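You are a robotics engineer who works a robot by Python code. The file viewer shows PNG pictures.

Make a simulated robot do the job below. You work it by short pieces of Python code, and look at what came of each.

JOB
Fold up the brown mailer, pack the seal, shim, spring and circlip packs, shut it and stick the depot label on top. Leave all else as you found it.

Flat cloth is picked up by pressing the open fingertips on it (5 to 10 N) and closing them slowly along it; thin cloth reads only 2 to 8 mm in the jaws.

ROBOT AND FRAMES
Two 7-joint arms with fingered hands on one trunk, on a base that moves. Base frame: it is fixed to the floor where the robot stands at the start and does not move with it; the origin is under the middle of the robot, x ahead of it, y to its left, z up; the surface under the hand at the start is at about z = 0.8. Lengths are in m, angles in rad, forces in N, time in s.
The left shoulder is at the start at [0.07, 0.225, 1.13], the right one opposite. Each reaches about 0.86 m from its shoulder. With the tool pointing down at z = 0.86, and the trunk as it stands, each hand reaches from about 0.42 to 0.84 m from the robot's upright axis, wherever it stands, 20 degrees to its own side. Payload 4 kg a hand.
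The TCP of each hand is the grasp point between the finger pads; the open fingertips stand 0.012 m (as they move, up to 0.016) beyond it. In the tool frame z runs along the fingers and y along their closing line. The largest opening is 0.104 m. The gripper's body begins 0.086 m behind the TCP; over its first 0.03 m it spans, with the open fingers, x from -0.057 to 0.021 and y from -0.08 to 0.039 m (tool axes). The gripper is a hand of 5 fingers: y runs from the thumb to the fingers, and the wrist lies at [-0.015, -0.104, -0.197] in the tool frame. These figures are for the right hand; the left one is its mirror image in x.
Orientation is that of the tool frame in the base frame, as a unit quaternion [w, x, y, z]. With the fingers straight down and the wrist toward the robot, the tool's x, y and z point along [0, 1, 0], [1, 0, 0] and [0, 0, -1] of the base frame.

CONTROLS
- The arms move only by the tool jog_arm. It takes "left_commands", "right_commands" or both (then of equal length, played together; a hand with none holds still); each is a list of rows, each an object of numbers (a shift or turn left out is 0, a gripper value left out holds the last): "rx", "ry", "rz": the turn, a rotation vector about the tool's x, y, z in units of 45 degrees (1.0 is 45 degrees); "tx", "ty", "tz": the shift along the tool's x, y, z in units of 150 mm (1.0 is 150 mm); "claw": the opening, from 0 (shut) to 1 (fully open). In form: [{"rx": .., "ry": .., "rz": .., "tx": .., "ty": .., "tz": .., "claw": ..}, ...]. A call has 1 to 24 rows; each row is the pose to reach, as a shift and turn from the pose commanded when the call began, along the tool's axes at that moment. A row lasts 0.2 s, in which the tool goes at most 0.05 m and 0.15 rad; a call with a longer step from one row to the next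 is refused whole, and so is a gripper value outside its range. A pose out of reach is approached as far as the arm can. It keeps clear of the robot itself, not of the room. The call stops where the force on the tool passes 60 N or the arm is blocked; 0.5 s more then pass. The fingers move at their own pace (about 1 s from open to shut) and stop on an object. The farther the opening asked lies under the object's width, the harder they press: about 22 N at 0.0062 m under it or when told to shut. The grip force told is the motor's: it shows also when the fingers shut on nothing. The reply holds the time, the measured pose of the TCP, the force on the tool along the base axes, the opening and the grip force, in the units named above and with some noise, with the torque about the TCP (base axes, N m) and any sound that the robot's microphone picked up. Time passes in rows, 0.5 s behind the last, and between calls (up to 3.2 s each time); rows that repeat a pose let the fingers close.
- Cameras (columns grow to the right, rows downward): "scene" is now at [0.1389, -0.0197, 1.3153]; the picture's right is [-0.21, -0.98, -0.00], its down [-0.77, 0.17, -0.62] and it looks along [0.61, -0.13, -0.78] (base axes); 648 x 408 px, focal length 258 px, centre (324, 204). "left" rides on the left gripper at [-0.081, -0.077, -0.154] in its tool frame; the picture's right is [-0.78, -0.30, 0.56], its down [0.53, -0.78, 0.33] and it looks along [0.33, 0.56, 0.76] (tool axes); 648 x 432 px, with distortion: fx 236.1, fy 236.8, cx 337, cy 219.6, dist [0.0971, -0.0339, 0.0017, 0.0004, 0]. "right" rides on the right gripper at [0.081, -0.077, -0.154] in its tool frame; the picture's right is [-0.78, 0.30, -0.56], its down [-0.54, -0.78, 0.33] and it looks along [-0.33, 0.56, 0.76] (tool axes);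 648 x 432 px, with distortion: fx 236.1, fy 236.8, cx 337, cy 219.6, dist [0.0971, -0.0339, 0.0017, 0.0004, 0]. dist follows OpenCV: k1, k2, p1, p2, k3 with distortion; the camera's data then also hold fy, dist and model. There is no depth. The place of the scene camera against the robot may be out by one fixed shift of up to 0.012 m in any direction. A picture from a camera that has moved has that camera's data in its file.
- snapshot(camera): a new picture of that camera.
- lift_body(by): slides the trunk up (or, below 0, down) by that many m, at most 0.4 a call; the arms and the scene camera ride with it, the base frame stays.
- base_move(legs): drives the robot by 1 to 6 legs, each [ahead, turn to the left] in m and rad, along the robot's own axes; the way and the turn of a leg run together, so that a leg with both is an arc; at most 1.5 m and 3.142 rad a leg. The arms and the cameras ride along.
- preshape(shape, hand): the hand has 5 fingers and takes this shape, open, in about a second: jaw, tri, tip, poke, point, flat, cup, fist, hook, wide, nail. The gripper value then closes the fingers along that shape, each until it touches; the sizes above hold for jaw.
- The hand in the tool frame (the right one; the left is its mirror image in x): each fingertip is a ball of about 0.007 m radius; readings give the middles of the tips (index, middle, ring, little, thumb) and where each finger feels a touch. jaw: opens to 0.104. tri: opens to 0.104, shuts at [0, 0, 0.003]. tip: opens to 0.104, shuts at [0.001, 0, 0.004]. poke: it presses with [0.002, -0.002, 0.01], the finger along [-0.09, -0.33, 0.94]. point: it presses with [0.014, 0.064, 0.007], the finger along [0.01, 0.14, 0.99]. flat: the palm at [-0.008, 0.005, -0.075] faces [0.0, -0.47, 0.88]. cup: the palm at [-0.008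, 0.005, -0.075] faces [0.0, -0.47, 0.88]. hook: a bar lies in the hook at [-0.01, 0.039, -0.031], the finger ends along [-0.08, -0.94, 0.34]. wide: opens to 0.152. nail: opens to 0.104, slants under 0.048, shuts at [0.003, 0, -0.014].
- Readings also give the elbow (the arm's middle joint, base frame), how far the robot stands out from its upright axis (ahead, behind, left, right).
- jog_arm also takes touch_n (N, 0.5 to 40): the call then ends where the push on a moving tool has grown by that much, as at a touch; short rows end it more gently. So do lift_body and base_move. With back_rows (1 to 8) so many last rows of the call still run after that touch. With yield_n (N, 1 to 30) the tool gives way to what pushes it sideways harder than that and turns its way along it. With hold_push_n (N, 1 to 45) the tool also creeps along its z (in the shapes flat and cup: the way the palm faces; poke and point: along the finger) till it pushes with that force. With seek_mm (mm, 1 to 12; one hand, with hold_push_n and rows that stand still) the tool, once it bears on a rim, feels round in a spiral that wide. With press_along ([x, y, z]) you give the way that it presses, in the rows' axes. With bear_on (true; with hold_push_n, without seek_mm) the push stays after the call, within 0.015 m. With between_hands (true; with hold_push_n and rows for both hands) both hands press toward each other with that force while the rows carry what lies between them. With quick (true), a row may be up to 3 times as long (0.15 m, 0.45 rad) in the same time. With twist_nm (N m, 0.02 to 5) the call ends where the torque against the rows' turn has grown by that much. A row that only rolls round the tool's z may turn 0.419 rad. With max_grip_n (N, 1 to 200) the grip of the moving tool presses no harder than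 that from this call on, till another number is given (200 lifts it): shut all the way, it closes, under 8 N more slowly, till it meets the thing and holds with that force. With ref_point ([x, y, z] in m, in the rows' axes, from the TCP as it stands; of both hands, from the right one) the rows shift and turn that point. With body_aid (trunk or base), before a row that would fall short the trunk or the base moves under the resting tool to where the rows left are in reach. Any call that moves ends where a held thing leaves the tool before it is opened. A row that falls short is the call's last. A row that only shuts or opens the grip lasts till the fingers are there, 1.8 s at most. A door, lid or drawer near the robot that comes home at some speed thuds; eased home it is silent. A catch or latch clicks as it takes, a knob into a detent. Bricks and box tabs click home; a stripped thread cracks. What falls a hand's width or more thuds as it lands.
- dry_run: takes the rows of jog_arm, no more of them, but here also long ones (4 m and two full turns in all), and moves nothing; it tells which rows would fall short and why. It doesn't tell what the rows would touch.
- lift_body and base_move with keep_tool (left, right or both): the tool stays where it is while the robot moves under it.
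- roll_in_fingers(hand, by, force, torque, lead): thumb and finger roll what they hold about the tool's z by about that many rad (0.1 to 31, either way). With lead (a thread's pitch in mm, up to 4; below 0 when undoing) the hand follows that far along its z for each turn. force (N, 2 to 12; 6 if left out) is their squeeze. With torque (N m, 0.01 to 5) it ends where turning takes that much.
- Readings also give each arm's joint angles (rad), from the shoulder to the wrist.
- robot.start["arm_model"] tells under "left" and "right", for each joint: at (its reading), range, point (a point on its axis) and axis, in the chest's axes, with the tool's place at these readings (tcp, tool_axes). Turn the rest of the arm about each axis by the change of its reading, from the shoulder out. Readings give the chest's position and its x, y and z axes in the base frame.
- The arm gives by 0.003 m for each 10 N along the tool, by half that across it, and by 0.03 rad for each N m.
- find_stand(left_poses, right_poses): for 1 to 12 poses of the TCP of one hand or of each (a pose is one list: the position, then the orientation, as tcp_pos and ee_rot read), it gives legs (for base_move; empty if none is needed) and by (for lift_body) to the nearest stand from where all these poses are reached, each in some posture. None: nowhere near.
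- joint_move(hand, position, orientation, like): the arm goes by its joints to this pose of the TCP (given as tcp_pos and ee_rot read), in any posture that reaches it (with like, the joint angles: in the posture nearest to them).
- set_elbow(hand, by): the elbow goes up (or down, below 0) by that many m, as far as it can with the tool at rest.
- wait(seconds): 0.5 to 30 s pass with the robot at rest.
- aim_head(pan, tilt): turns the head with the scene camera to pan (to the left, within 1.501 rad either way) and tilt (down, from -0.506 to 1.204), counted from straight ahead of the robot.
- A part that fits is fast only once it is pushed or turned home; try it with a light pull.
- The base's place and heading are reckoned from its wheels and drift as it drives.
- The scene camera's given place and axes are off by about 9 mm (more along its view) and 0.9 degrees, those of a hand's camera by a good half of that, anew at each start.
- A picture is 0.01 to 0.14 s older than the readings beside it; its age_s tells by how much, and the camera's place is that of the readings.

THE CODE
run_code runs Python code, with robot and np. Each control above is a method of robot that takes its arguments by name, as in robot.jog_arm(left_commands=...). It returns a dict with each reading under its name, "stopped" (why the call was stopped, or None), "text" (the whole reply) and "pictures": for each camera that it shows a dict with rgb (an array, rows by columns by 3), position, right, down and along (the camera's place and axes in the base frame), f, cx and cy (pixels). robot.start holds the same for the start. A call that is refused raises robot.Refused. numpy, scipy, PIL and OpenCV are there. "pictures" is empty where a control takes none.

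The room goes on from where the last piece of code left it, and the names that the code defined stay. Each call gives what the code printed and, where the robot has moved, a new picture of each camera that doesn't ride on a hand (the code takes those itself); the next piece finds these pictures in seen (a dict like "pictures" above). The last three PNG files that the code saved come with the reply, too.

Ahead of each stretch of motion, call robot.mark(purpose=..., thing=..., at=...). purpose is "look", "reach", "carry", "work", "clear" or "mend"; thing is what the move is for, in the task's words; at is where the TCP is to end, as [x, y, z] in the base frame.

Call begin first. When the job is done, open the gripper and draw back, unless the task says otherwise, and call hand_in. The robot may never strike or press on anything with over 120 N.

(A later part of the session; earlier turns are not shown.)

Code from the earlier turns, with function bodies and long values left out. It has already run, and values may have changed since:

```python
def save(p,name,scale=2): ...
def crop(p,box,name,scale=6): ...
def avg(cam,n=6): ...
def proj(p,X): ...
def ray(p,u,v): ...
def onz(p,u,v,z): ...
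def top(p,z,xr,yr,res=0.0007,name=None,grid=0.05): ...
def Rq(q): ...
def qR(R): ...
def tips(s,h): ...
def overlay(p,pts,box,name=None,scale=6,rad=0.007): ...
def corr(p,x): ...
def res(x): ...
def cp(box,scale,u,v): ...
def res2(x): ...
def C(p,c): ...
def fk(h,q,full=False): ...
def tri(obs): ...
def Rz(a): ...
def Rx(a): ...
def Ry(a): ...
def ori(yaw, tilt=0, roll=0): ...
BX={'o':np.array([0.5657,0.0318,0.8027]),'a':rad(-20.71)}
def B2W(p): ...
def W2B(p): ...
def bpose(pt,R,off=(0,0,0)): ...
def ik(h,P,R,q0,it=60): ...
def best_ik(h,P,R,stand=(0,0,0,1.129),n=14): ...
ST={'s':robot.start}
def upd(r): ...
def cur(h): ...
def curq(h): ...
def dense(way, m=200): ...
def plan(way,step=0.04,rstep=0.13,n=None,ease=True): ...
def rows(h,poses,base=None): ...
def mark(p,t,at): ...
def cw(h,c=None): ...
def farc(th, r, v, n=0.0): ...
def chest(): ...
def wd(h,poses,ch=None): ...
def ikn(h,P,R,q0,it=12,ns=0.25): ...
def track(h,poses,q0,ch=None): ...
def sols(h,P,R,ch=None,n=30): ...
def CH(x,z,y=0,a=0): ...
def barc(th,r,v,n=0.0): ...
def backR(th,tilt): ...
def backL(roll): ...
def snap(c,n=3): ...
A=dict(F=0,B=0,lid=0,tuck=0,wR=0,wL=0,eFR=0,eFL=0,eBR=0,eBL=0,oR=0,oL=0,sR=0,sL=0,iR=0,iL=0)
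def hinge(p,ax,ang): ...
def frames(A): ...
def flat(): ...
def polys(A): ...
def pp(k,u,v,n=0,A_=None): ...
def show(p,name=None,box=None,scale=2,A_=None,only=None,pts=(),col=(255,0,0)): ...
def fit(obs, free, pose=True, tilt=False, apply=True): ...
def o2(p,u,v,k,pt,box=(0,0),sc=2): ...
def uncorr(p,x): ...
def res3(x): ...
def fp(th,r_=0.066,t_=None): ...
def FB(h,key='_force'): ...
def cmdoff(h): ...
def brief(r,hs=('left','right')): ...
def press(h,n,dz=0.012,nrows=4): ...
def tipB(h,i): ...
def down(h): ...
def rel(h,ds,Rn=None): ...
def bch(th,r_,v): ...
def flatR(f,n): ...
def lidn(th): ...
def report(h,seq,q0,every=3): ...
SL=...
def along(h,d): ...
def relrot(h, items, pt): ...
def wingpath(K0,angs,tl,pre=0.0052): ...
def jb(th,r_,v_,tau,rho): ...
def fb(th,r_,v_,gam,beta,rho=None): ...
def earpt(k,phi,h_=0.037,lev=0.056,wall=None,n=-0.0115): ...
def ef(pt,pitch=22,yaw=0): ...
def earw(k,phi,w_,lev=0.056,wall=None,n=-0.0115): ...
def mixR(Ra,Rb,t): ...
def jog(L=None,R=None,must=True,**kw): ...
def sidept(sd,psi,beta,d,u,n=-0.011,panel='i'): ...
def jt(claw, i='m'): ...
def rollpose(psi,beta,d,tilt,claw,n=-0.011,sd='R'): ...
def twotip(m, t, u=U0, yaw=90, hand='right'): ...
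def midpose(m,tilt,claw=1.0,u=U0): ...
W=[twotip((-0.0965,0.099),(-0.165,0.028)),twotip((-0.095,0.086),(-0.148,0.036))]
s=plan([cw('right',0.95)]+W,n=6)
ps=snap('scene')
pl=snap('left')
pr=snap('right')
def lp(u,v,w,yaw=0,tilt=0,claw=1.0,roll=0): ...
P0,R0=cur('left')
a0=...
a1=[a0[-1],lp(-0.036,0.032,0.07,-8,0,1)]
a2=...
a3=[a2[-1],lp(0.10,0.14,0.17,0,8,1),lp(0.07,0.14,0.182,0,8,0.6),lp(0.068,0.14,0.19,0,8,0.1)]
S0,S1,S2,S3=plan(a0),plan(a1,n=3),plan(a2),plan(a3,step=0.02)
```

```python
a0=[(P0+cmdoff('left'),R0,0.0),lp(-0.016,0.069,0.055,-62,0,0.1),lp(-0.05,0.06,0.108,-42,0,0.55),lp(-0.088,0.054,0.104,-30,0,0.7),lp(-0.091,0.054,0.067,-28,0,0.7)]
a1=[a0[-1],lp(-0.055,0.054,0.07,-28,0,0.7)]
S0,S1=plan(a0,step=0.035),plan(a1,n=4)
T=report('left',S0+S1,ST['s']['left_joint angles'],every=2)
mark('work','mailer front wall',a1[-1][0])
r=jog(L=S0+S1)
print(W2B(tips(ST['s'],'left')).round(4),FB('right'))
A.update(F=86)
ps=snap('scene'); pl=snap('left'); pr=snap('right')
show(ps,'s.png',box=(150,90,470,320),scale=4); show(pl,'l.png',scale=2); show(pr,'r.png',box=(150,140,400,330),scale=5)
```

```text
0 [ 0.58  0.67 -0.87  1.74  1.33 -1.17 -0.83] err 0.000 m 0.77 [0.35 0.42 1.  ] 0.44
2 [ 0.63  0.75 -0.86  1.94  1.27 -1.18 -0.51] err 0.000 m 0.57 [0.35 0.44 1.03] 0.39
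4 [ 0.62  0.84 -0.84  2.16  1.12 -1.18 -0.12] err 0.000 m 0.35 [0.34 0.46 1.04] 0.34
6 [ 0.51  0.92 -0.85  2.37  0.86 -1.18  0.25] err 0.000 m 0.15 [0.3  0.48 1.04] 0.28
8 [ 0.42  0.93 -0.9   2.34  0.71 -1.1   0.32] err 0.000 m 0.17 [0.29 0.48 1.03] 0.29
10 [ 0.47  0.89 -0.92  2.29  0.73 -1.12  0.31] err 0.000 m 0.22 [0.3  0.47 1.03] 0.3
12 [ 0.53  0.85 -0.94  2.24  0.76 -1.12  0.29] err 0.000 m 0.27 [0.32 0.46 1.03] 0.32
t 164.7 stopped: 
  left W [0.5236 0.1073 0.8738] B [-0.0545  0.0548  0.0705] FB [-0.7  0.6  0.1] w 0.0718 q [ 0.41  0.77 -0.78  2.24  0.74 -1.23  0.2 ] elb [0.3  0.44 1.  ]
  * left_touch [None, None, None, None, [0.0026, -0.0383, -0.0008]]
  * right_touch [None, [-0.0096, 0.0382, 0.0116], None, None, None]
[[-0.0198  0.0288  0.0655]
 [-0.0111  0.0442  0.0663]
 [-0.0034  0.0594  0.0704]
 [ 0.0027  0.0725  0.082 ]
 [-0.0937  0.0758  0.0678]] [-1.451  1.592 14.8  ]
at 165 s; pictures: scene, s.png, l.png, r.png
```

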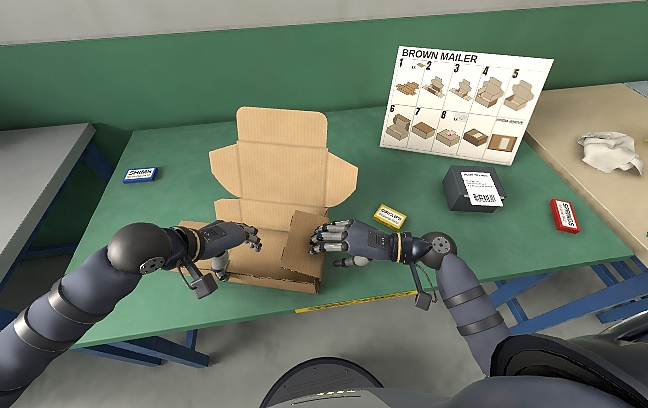

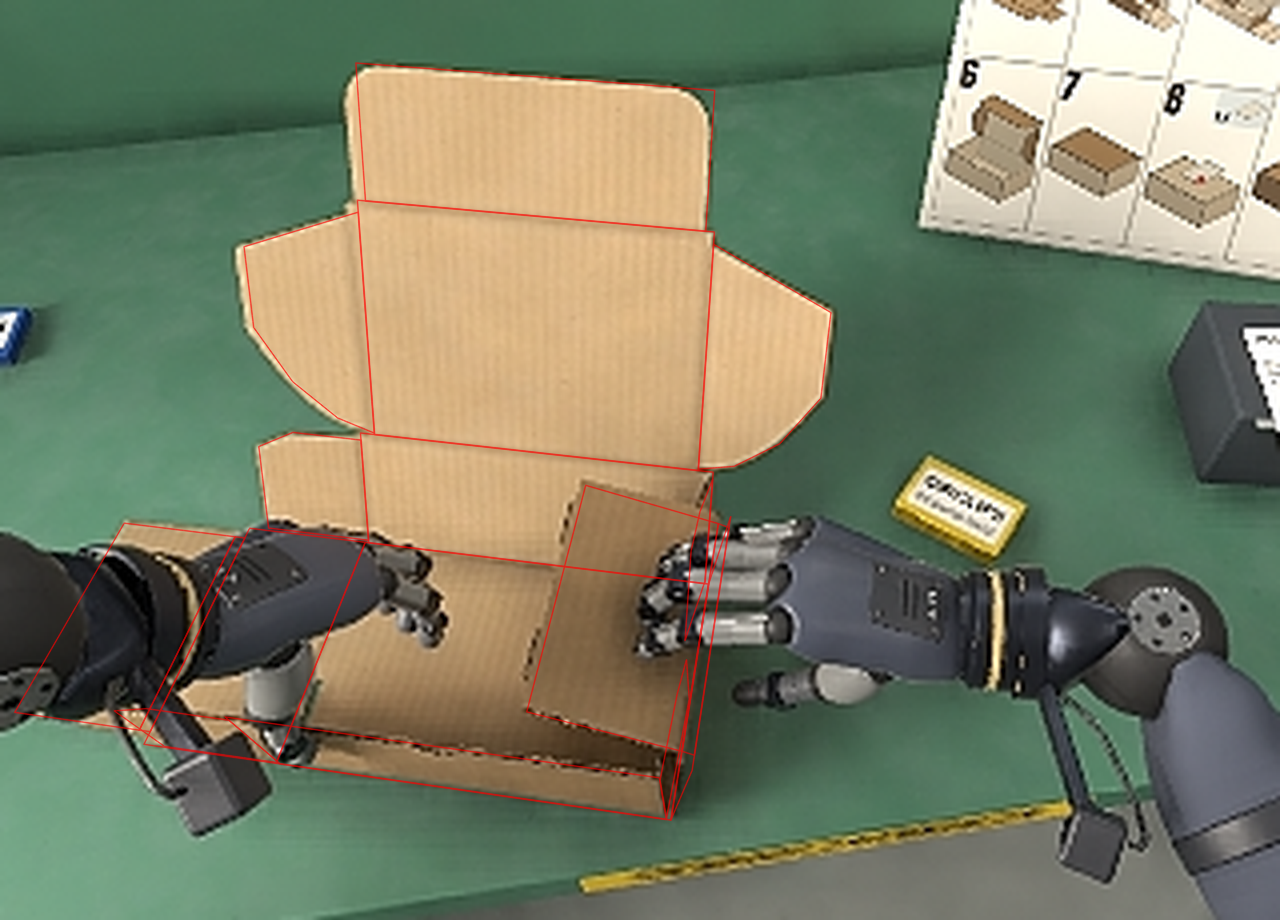

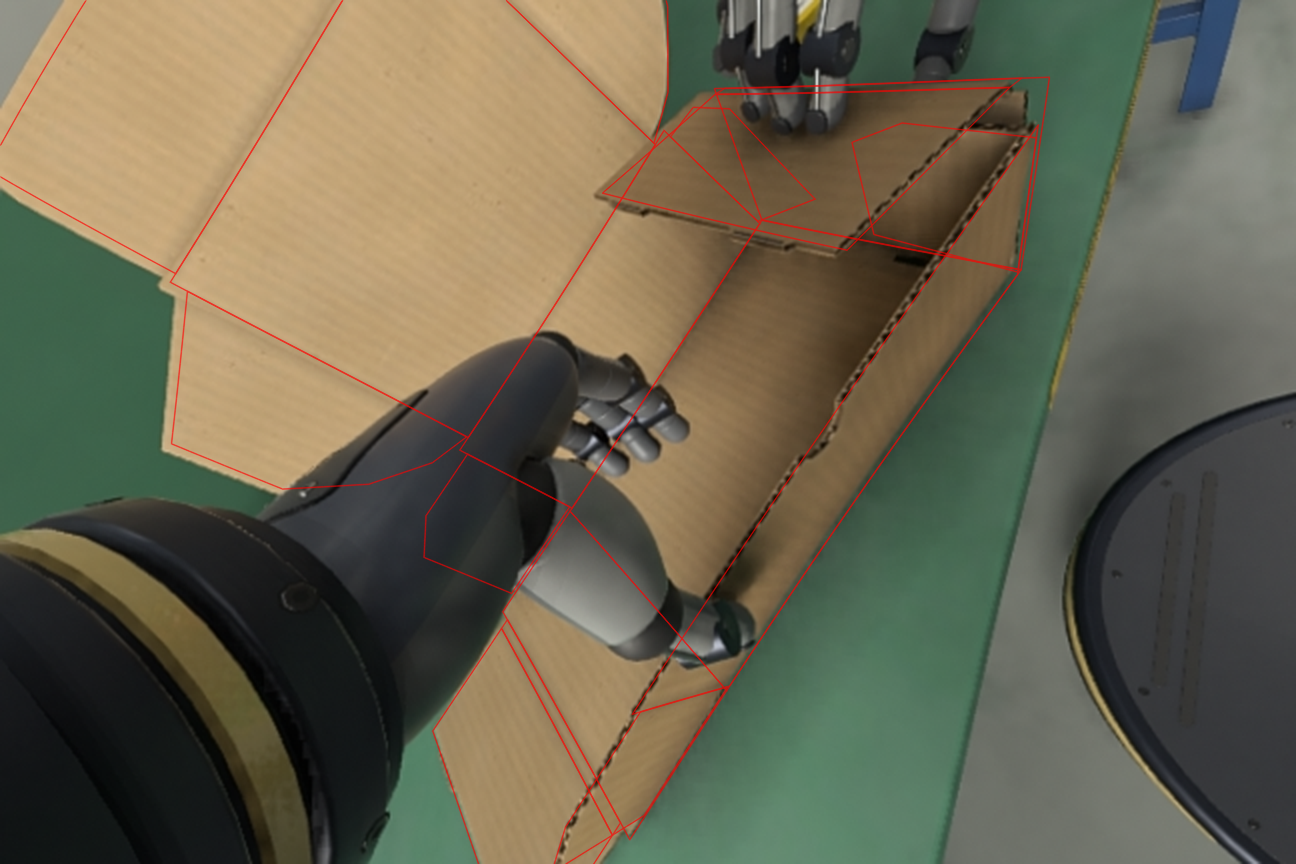

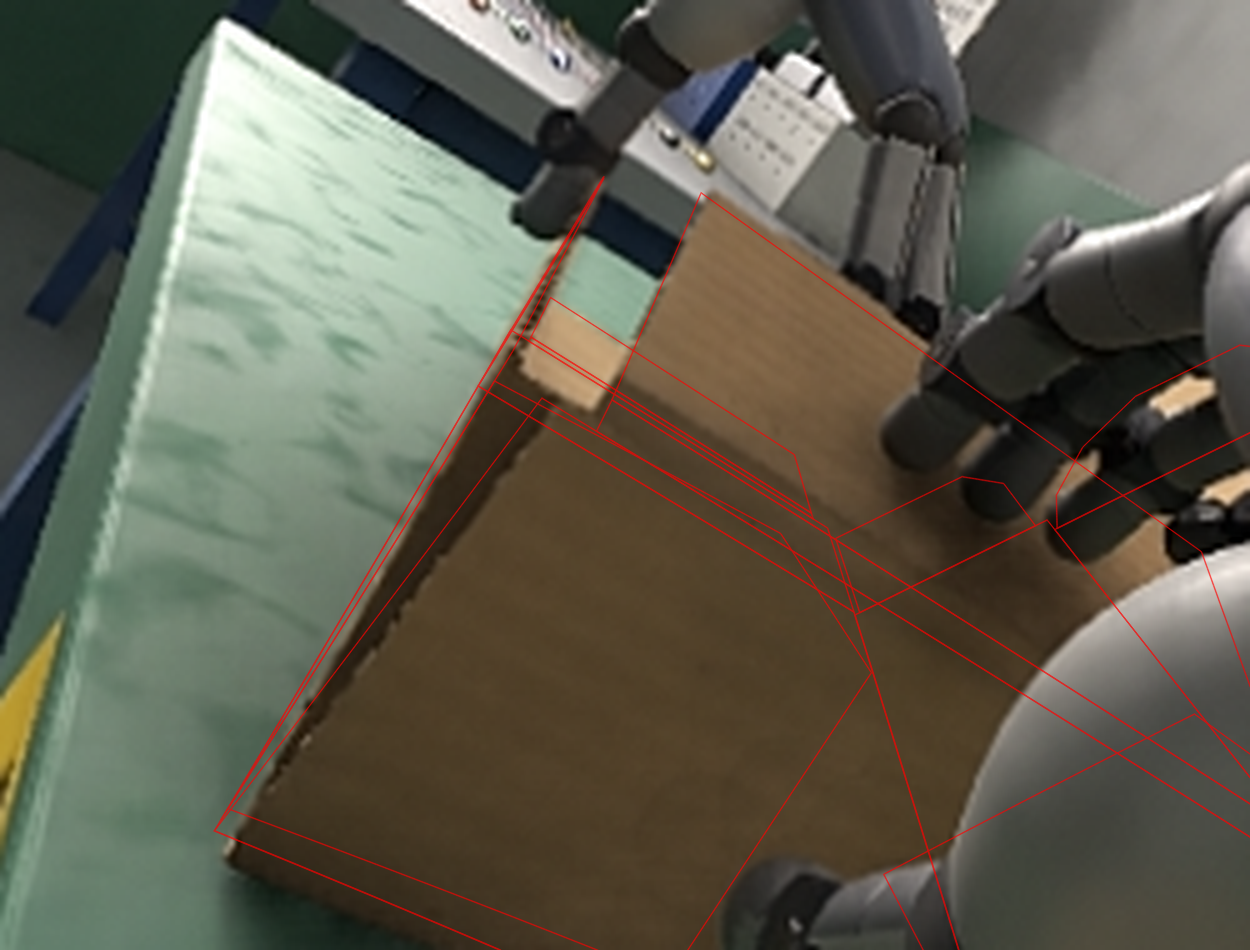

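```python
a2=[cw('left',0.7),lp(-0.068,0.054,0.10,-28,0,0.72),lp(-0.03,0.09,0.16,-18,3,0.9),lp(0.04,0.135,0.215,-6,6,1),lp(0.11,0.14,0.225,0,8,1),lp(0.143,0.14,0.205,0,8,1),lp(0.145,0.14,0.16,0,8,1)]
S2=plan(a2,step=0.035)
Pr,Rr=cur('right'); off=cmdoff('right'); print(off)
Rrows=[(Pr+off*(1-0.6*min(1,max(0,(i-2)/4))),Rr,None) for i in range(len(S2))]
mark('reach','mailer back wall, by the wing',a2[-1][0])
r=jog(L=S2,R=Rrows)
print(W2B(tips(ST['s'],'left')).round(4))
A.update(F=76)
ps=snap('scene'); pl=snap('left'); pr=snap('right')
show(ps,'s.png',box=(150,60,470,320),scale=4); show(pl,'l.png',scale=2); show(pr,'r.png',box=(150,140,400,330),scale=5)
```

```text
[-0.0005 -0.0017 -0.0075]
t 167.6 stopped: 
  left W [0.7435 0.1152 0.9622] B [0.1486 0.1393 0.1589] FB [ 0.1 -0.5 -0.5] w 0.0976 q [ 0.8   0.49 -0.72  1.74  0.6  -1.28  0.42] elb [0.42 0.37 1.02]
  right W [ 0.494  -0.0755  0.882 ] B [-0.0181 -0.1268  0.0787] FB [-2.1  1.1 11.6] w 0.0605 q [-0.27  0.3  -0.02  2.02  1.66 -1.1  -1.34] elb [ 0.12 -0.32  0.91]
  * right_touch [None, [-0.0108, 0.0337, 0.0112], None, None, None]
[[0.2063 0.133  0.1648]
 [0.207  0.1504 0.1637]
 [0.208  0.1675 0.1663]
 [0.2019 0.1825 0.186 ]
 [0.0888 0.1402 0.15  ]]
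at 169 s; pictures: scene, s.png, l.png, r.png
```

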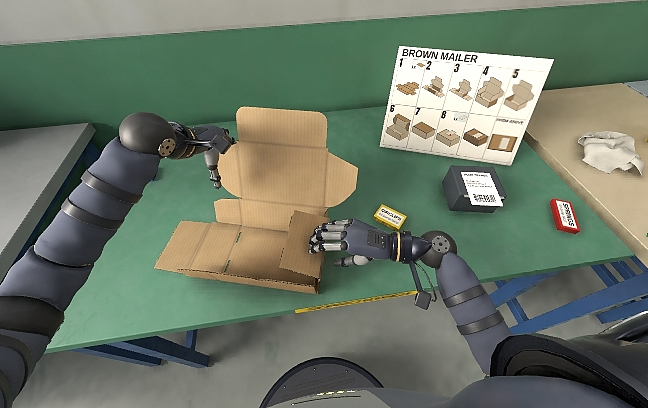

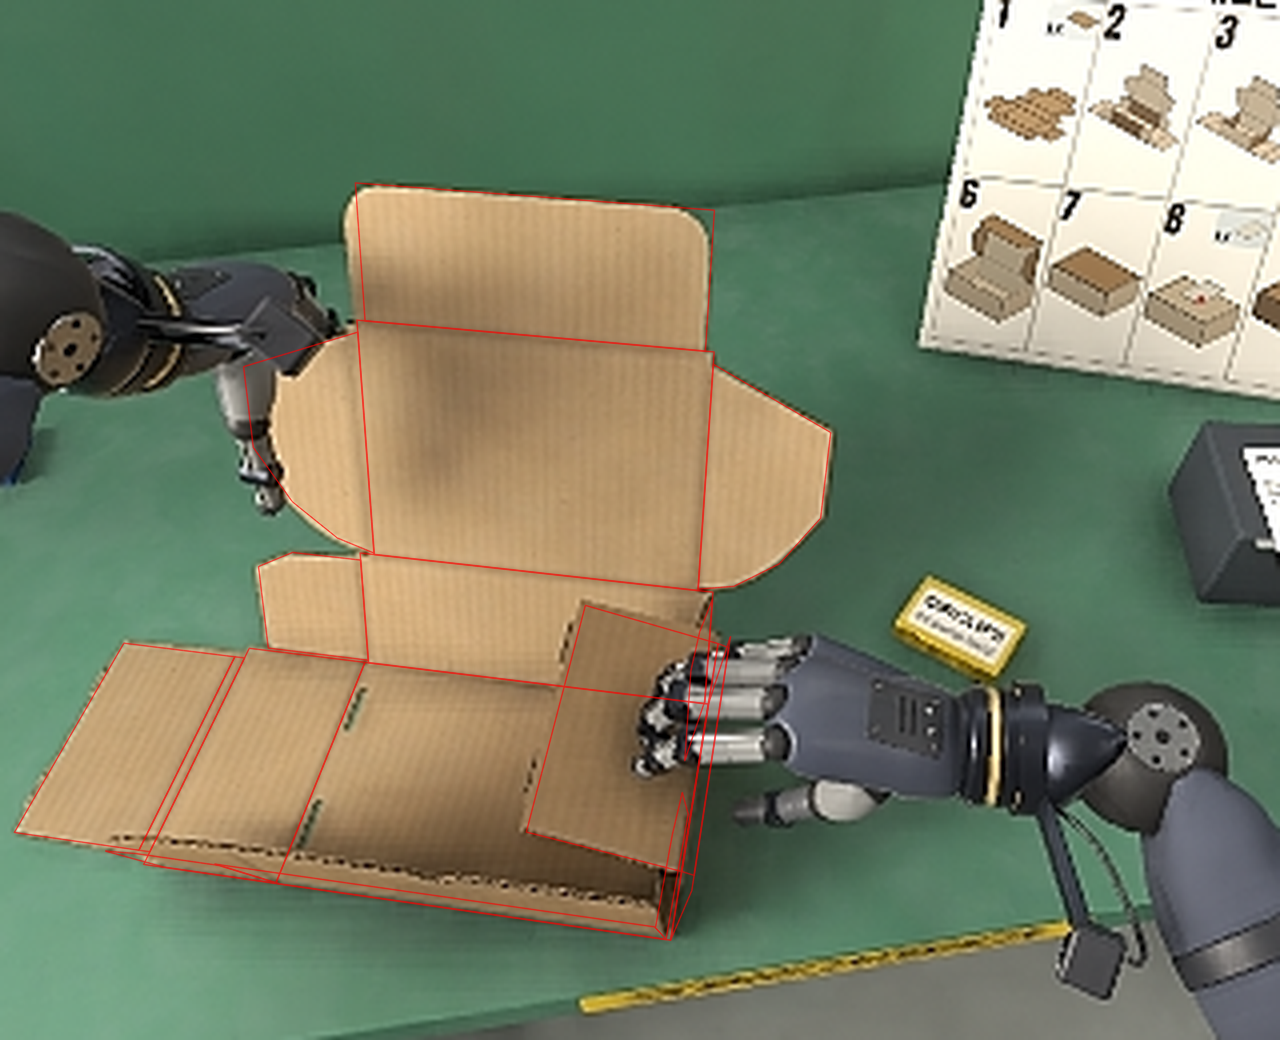

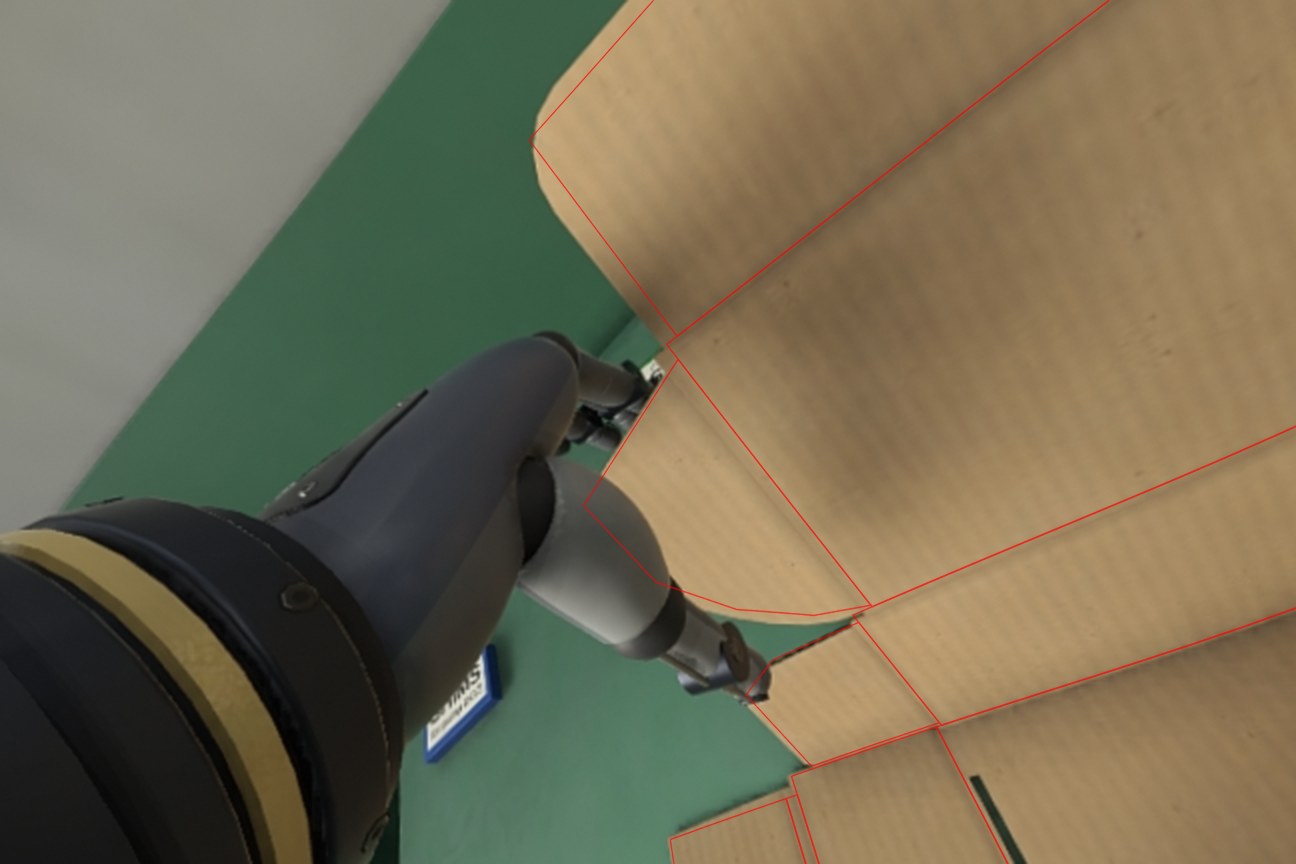

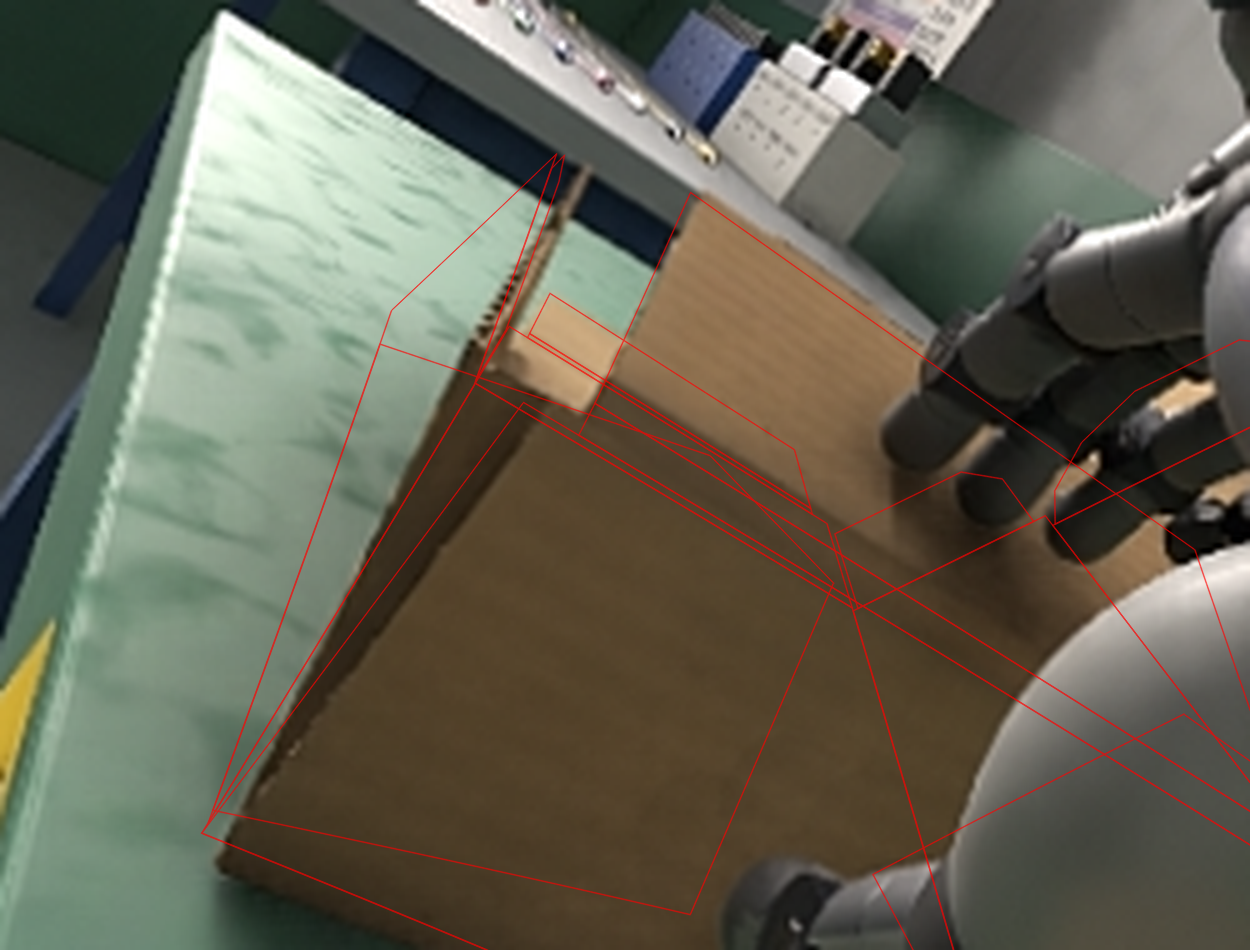

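```python
A.update(F=83)
a3=[cw('left',0.95),lp(0.10,0.14,0.168,0,8,0.95),lp(0.07,0.14,0.18,0,6,0.7),lp(0.062,0.14,0.188,0,4,0.28)]
S3=plan(a3,n=10)
Pr,Rr=cur('right'); off=cmdoff('right'); print(off)
Rrows=[(Pr+off+(np.array([0,0,0.003])-off)*min(1,(i+1)/2),Rr,None) for i in range(len(S3))]
mark('work','mailer back wall, by the wing',a3[-1][0])
r=jog(L=S3,R=Rrows)
print(W2B(tips(ST['s'],'left')).round(4),W2B(tips(ST['s'],'right')).round(4))
A.update(B=88,lid=3)
ps=snap('scene'); pl=snap('left'); pr=snap('right')
show(ps,'s.png',box=(150,60,470,320),scale=4); show(pl,'l.png',scale=2); show(pr,'r.png',scale=2)
```

```text
[-0.002  -0.0014 -0.0044]
t 173.9 stopped: 
  left W [0.6601 0.1467 0.9931] B [0.0595 0.1396 0.1898] FB [ 0.3  0.6 -0.2] w 0.026 q [ 0.74  0.64 -0.64  2.05  0.72 -1.5   0.51] elb [0.39 0.41 1.03]
  right W [ 0.4949 -0.0754  0.8836] B [-0.0173 -0.1264  0.0803] FB [-0.8 -0.5  1.5] w 0.062 q [-0.26  0.31 -0.02  2.03  1.64 -1.09 -1.31] elb [ 0.13 -0.32  0.91]
  * left_touch [[-0.0063, 0.0073, 0.0011], None, None, None, [-0.0011, 0.0046, -0.0033]]
  * right_touch [None, [-0.0075, 0.0383, 0.0119], None, None, None]
[[0.0719 0.1326 0.1895]
 [0.0775 0.1498 0.1883]
 [0.0795 0.1674 0.1898]
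 [0.0801 0.1823 0.2042]
 [0.0574 0.1378 0.1919]] [[-0.0245 -0.0979  0.1041]
 [-0.0053 -0.0978  0.1053]
 [ 0.0111 -0.0996  0.1073]
 [ 0.0261 -0.1058  0.1183]
 [-0.0173 -0.1519  0.0506]]
at 174 s; pictures: scene, s.png, l.png, r.png
```

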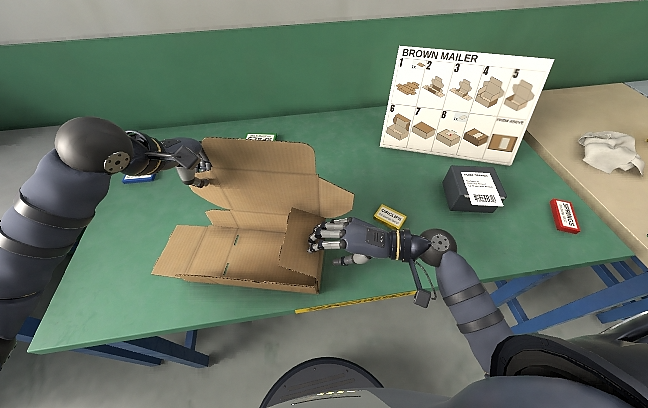

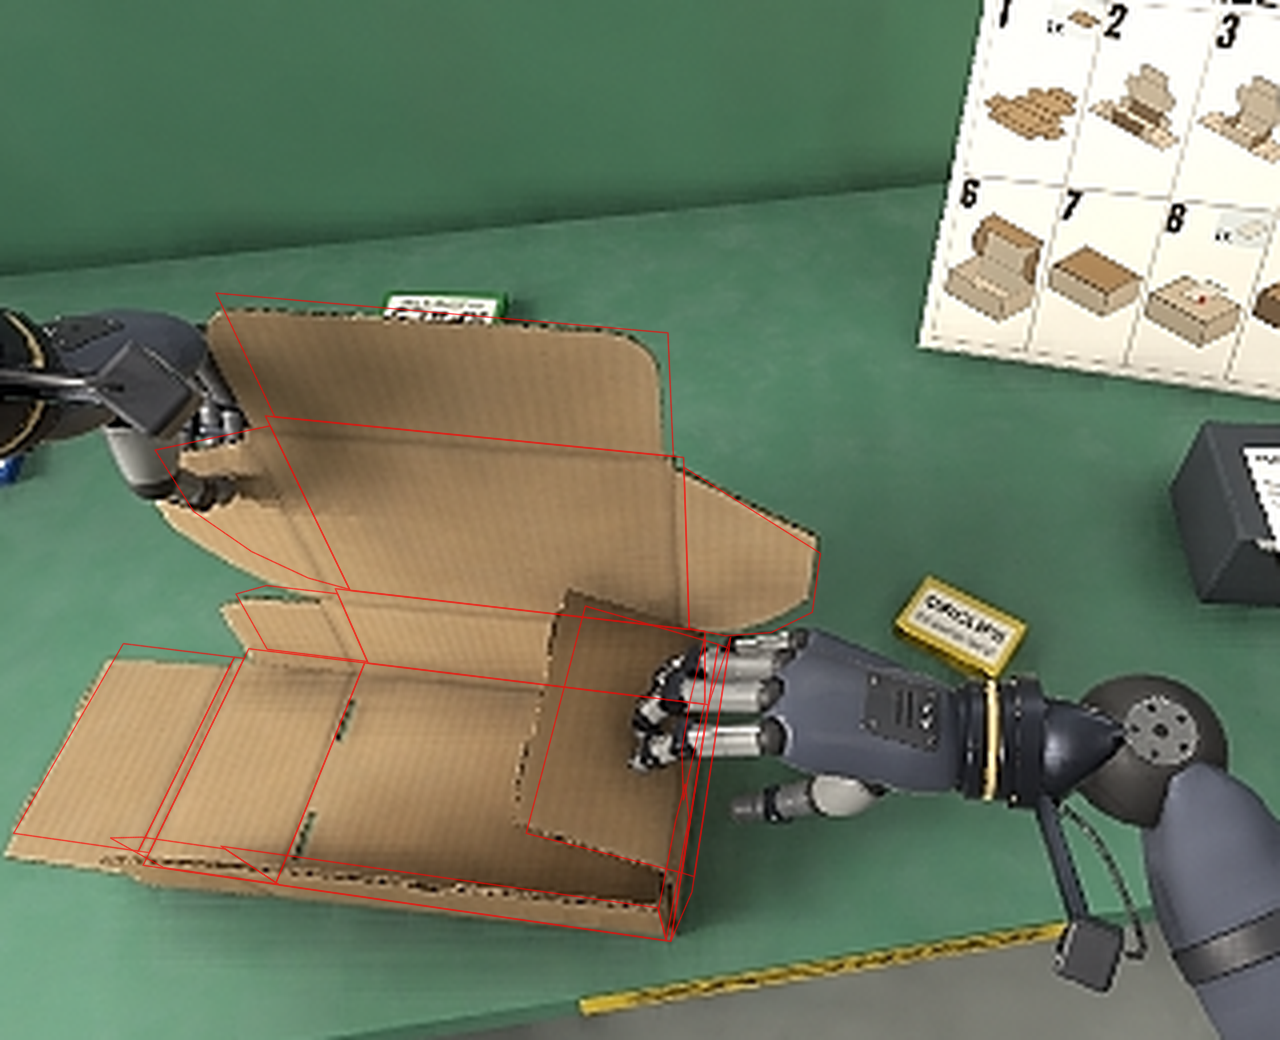

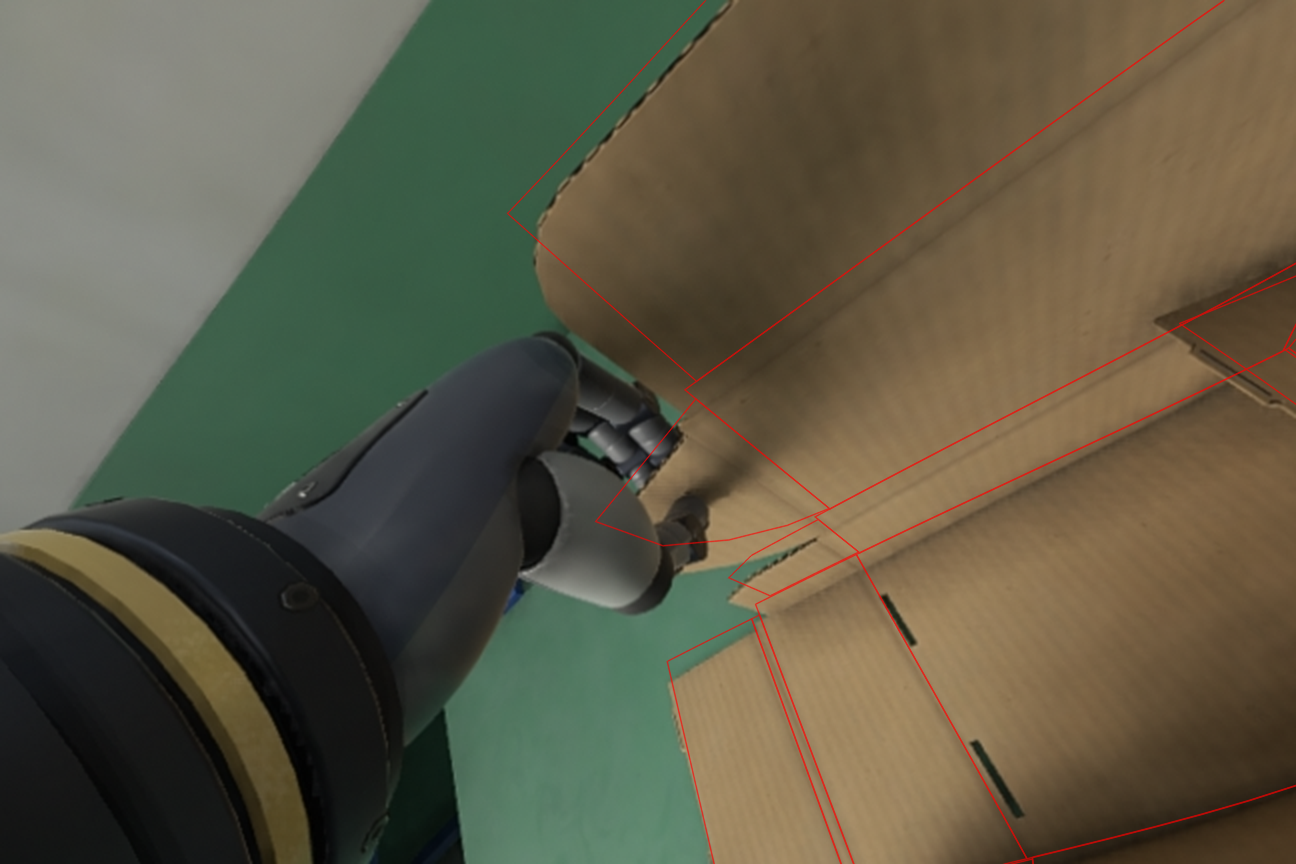

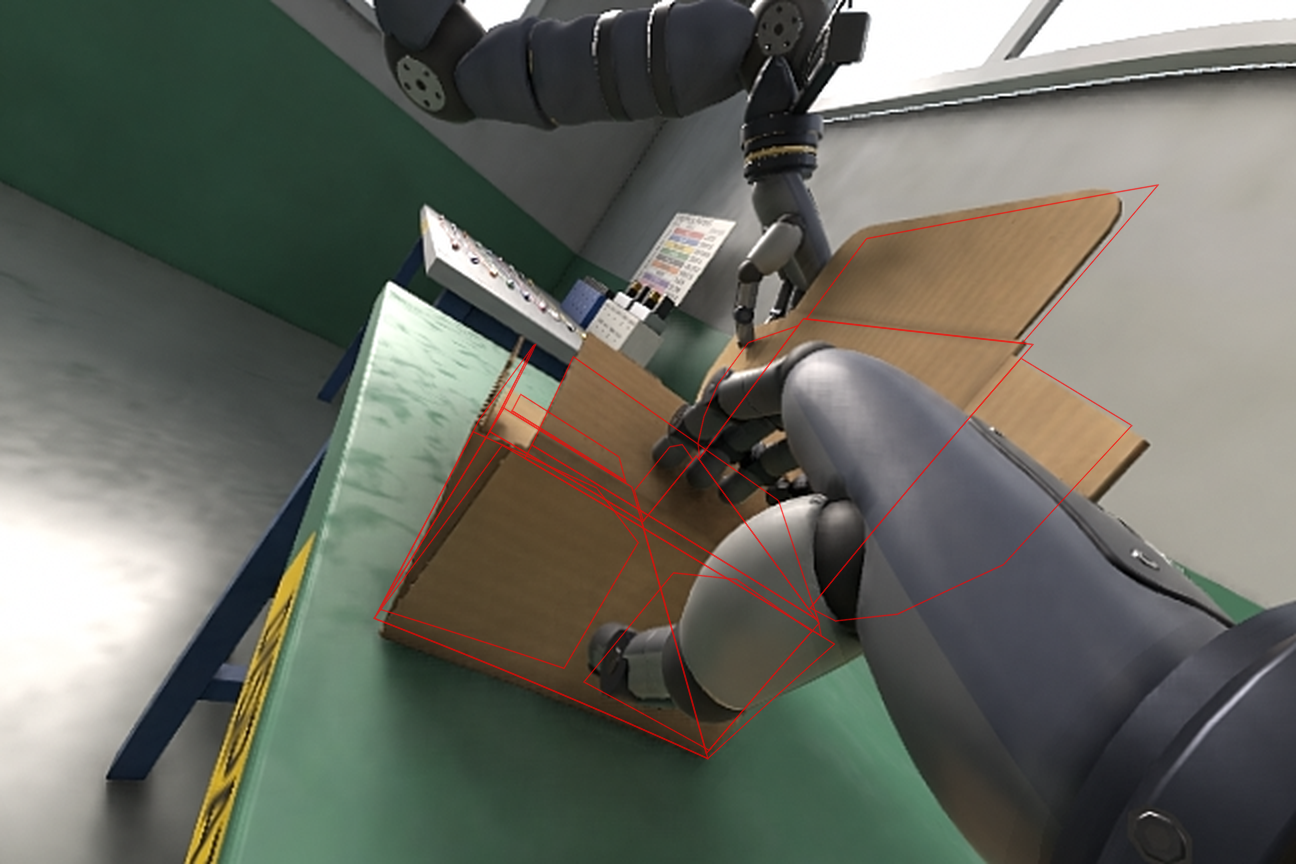

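```python
print(SL)
bs=(150,60)
obs=[o2(pl,885,596,'base',(0.056,0.1117)),o2(pl,914,644,'base',(0.025,0.1117)),o2(pl,976,742,'base',(-0.025,0.1117)),o2(pl,1021,817,'base',(-0.056,0.1117)),
 o2(ps,7,856,'iL',(-0.069,0.289),bs,4),o2(ps,109,661,'iL',(0.069,0.289),bs,4),o2(ps,668,938,'base',(-0.08,-0.12),bs,4),
 o2(pl,816,539,'B',(0.154,0.1155)),o2(pl,682,420,'lid',(0.309,0.106)),o2(ps,676,458,'lid',(0.309,-0.106),bs,4),o2(pr,1019,342,'lid',(0.309,-0.106)),
 o2(ps,569,591,'iR',(0.069,-0.289,-0.003),bs,4),o2(ps,513,825,'iR',(-0.069,-0.289,-0.003),bs,4),o2(pr,585,333,'iR',(-0.069,-0.289,-0.003)),o2(pl,1157,321,'iR',(0.069,-0.289,-0.003)),o2(ps,657,906,'F',(-0.159,-0.1155),bs,4)]
A.update(sR=68,iR=5)
x=fit(obs,['B','lid','F','oR','sR'])
show(ps,'s.png',box=(150,60,470,320),scale=4); show(pl,'l.png',scale=2); show(pr,'r.png',scale=2)
print(BX,W2B(tips(ST['s'],'right')).round(4))
```

```text
{'LB1': (0.056, 0.1117), 'LB2': (0.025, 0.1117), 'LF1': (-0.025, 0.1117), 'LF2': (-0.056, 0.1117), 'RB1': (0.056, -0.1117), 'RB2': (0.025, -0.1117), 'RF1': (-0.025, -0.1117), 'RF2': (-0.056, -0.1117)}
shift [-0.0023  0.0025 -0.    ] yaw,pitch,roll [ 2.6  0.  -0. ] {'B': np.float64(89.2), 'lid': np.float64(2.2), 'F': np.float64(82.0), 'oR': np.float64(87.8), 'sR': np.float64(63.5)} res [-0.9 -0.5 -0.   0.2 -0.6  0.1 -0.  -0.3 -1.1  0.1 -1.   0.5  2.3  0.7  0.9 -0.5 -0.2  0.1 -0.9 -0.1  0.5 -0.5 -1.2  0.6  0.2 -1.   1.5  0.   0.7
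  1.5  1.3  0.1]
{'o': array([0.5532, 0.0394, 0.8033]), 'a': np.float64(-0.31384736525848644)} [[-0.0259 -0.0984  0.1041]
 [-0.0067 -0.0992  0.1053]
 [ 0.0095 -0.1017  0.1073]
 [ 0.0242 -0.1086  0.1183]
 [-0.0212 -0.1526  0.0506]]
at 174 s; pictures: s.png, l.png, r.png
```

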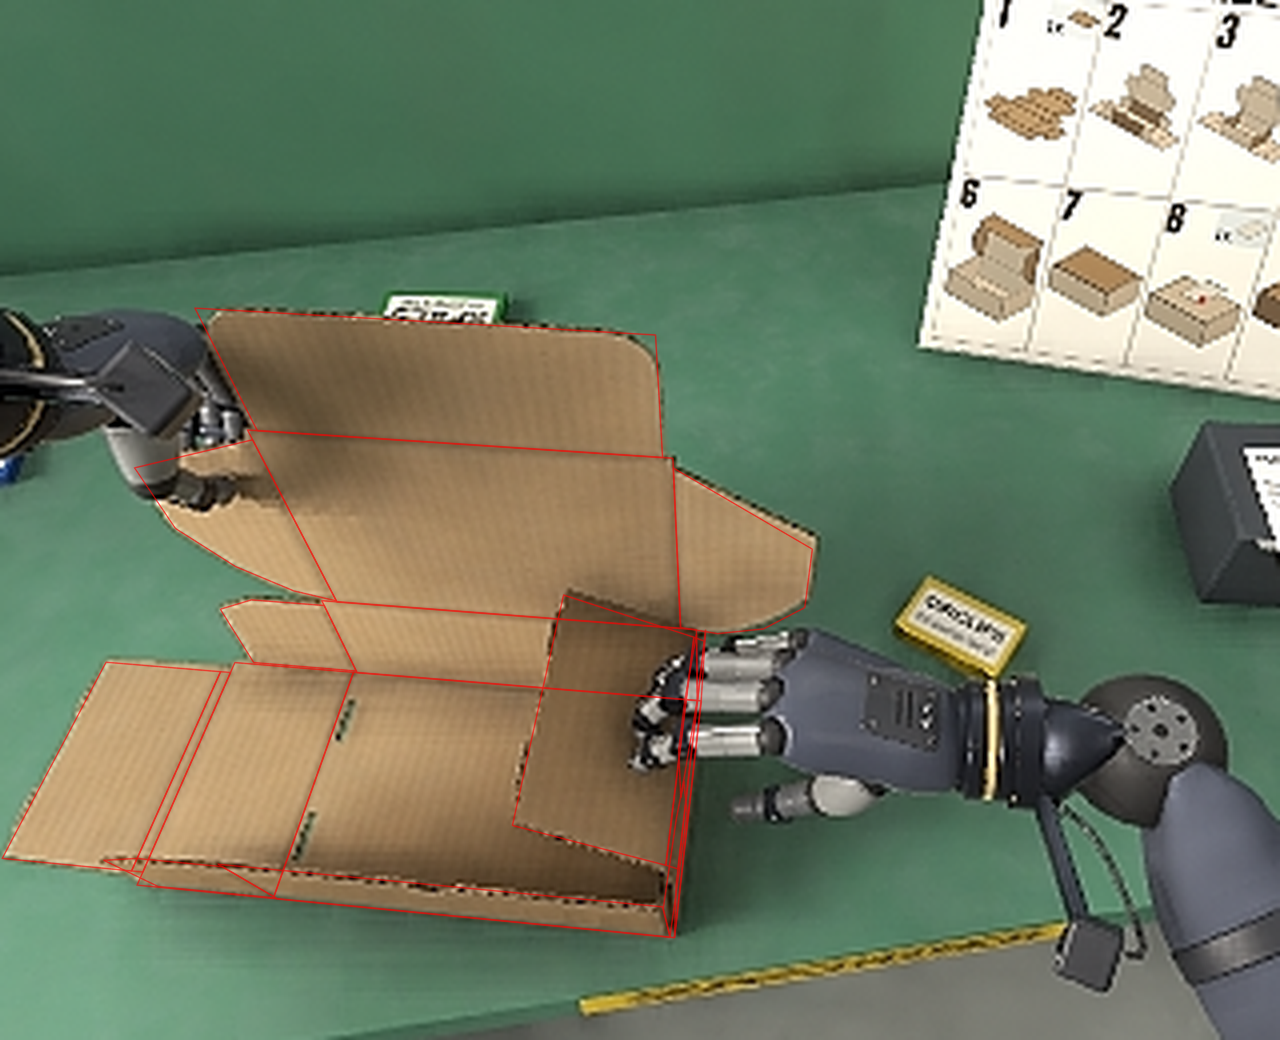

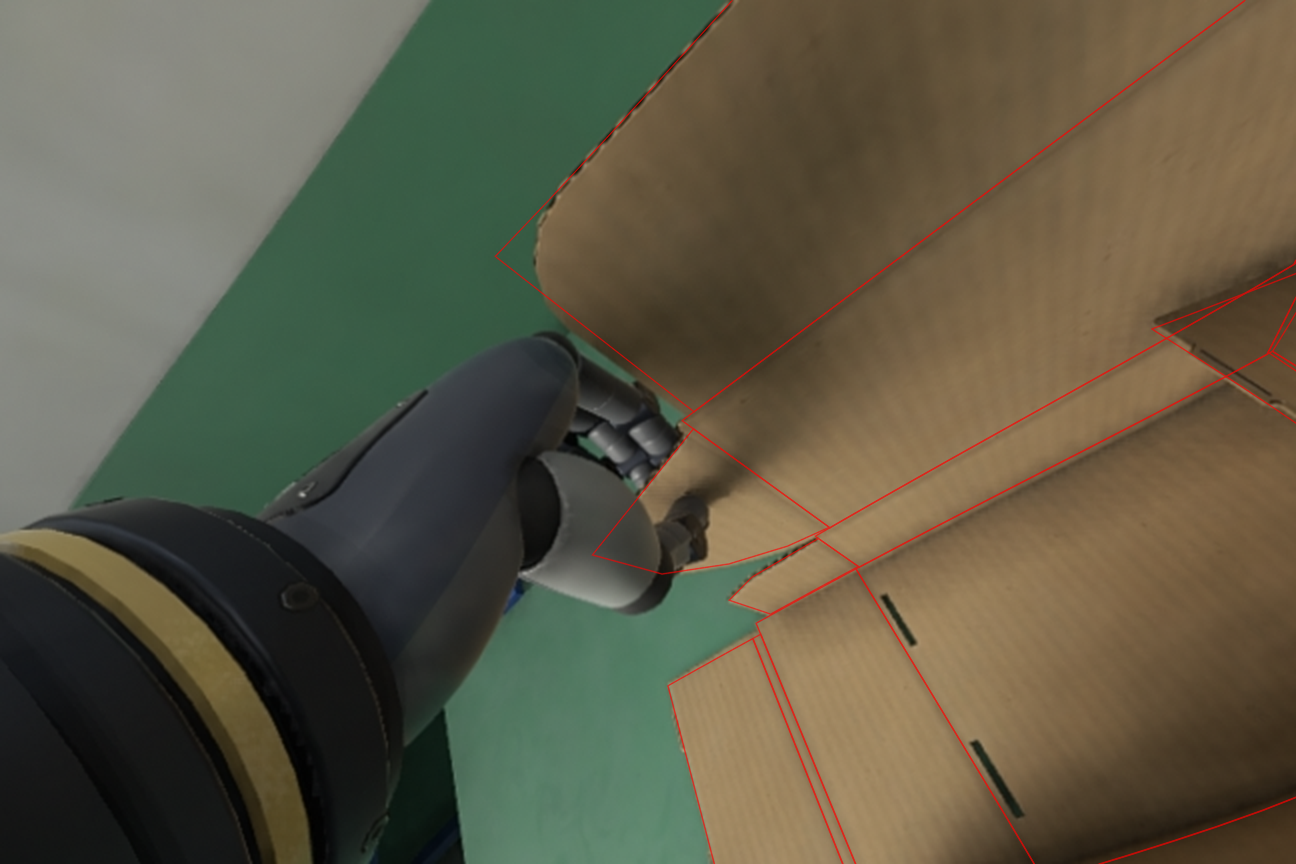

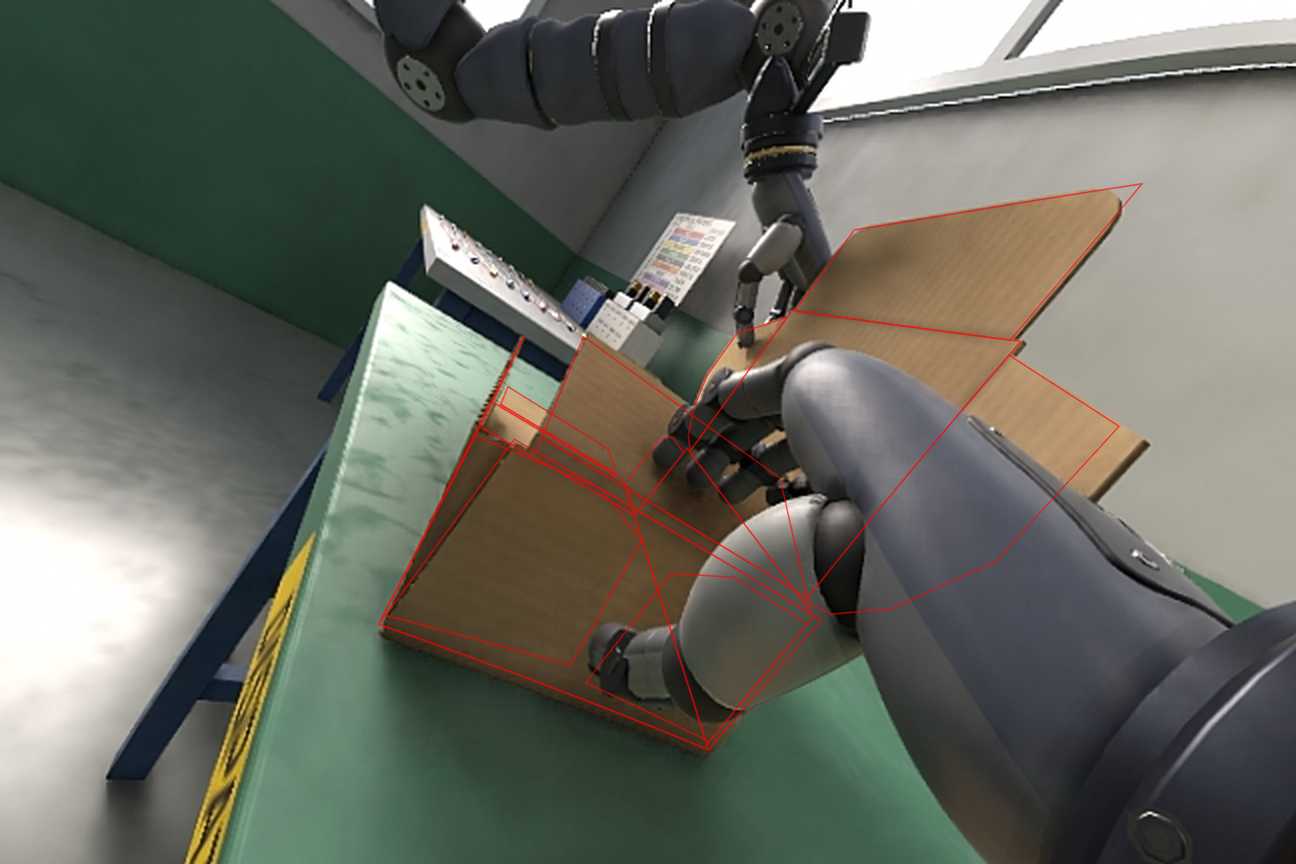

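```python
print({k:v for k,v in ST['s'].items() if 'grip' in k})
K=[((-0.085,0.113),(-0.147,0.05)),((-0.068,0.112),(-0.138,0.048)),((-0.062,0.095),(-0.131,0.047)),((-0.066,0.075),(-0.129,0.046)),((-0.078,0.056),(-0.128,0.046)),((-0.091,0.048),(-0.128,0.046))]
W=[twotip(m,t) for m,t in K]
def dense_rows(W,ns):
    out=[]
    for a,b,n in zip(W[:-1],W[1:],ns):
        for i in range(1,n+1):
            f=i/n; out.append((a[0]*(1-f)+b[0]*f,mixR(a[1],b[1],f),a[2]*(1-f)+b[2]*f))
    return out
s=dense_rows([cw('right',0.6)]+W,[2,2,2,3,3,3])
T=report('right',s,ST['s']['right_joint angles'])
mark('work','mailer right inner wall',W[-1][0])
r=jog(R=s+[s[-1]],touch_n=14,max_grip_n=12)
print(W2B(tips(ST['s'],'right')).round(4),FB('left'),ST['s']['right_grip_force'] if 'right_grip_force' in ST['s'] else '')
A.update(oR=90,sR=85,iR=80,eBR=90,eFR=90)
ps=snap('scene'); pl=snap('left'); pr=snap('right')
show(ps,'s.png',box=(150,60,470,320),scale=4); show(pl,'l.png',scale=2); show(pr,'r.png',scale=2)
```

```text
{'left_grip_width': 0.026, 'right_grip_width': 0.062}
0 [-0.24  0.35 -0.06  2.03  1.65 -1.07 -1.3 ] err 0.000 m 0.49 [ 0.14 -0.33  0.91] 0.37
3 [-0.17  0.43 -0.19  2.04  1.59 -0.97 -1.2 ] err 0.000 m 0.47 [ 0.16 -0.36  0.92] 0.37
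6 [-0.06  0.53 -0.34  2.1   1.35 -0.93 -0.92] err 0.000 m 0.42 [ 0.19 -0.39  0.93] 0.35
9 [ 0.06  0.58 -0.47  2.13  1.13 -1.01 -0.65] err 0.000 m 0.38 [ 0.23 -0.4   0.94] 0.34
12 [ 0.21  0.6  -0.62  2.15  0.97 -1.17 -0.43] err 0.000 m 0.36 [ 0.27 -0.4   0.95] 0.34
14 [ 0.3   0.61 -0.7   2.15  0.92 -1.24 -0.34] err 0.000 m 0.37 [ 0.29 -0.4   0.96] 0.34
t 177.7 stopped: 
  right W [ 0.5012 -0.0594  0.8574] B [-0.0189 -0.11    0.0541] FB [0.2 2.2 5.2] w 0.038 q [ 0.14  0.37 -0.44  2.15  0.84 -1.47 -0.52] elb [ 0.25 -0.34  0.92]
  * right_touch [[0.0057, 0.0252, 0.0068], [-0.0107, 0.0264, 0.0072], None, None, [0.0013, -0.0131, 0.0017]]
[[-0.0243 -0.08    0.0515]
 [-0.0074 -0.0797  0.0521]
 [ 0.0088 -0.0797  0.0563]
 [ 0.0237 -0.084   0.0671]
 [-0.0193 -0.1293  0.0512]] [ 0.2211 -0.0334 -0.7   ]
at 178 s; pictures: scene, s.png, l.png, r.png
```

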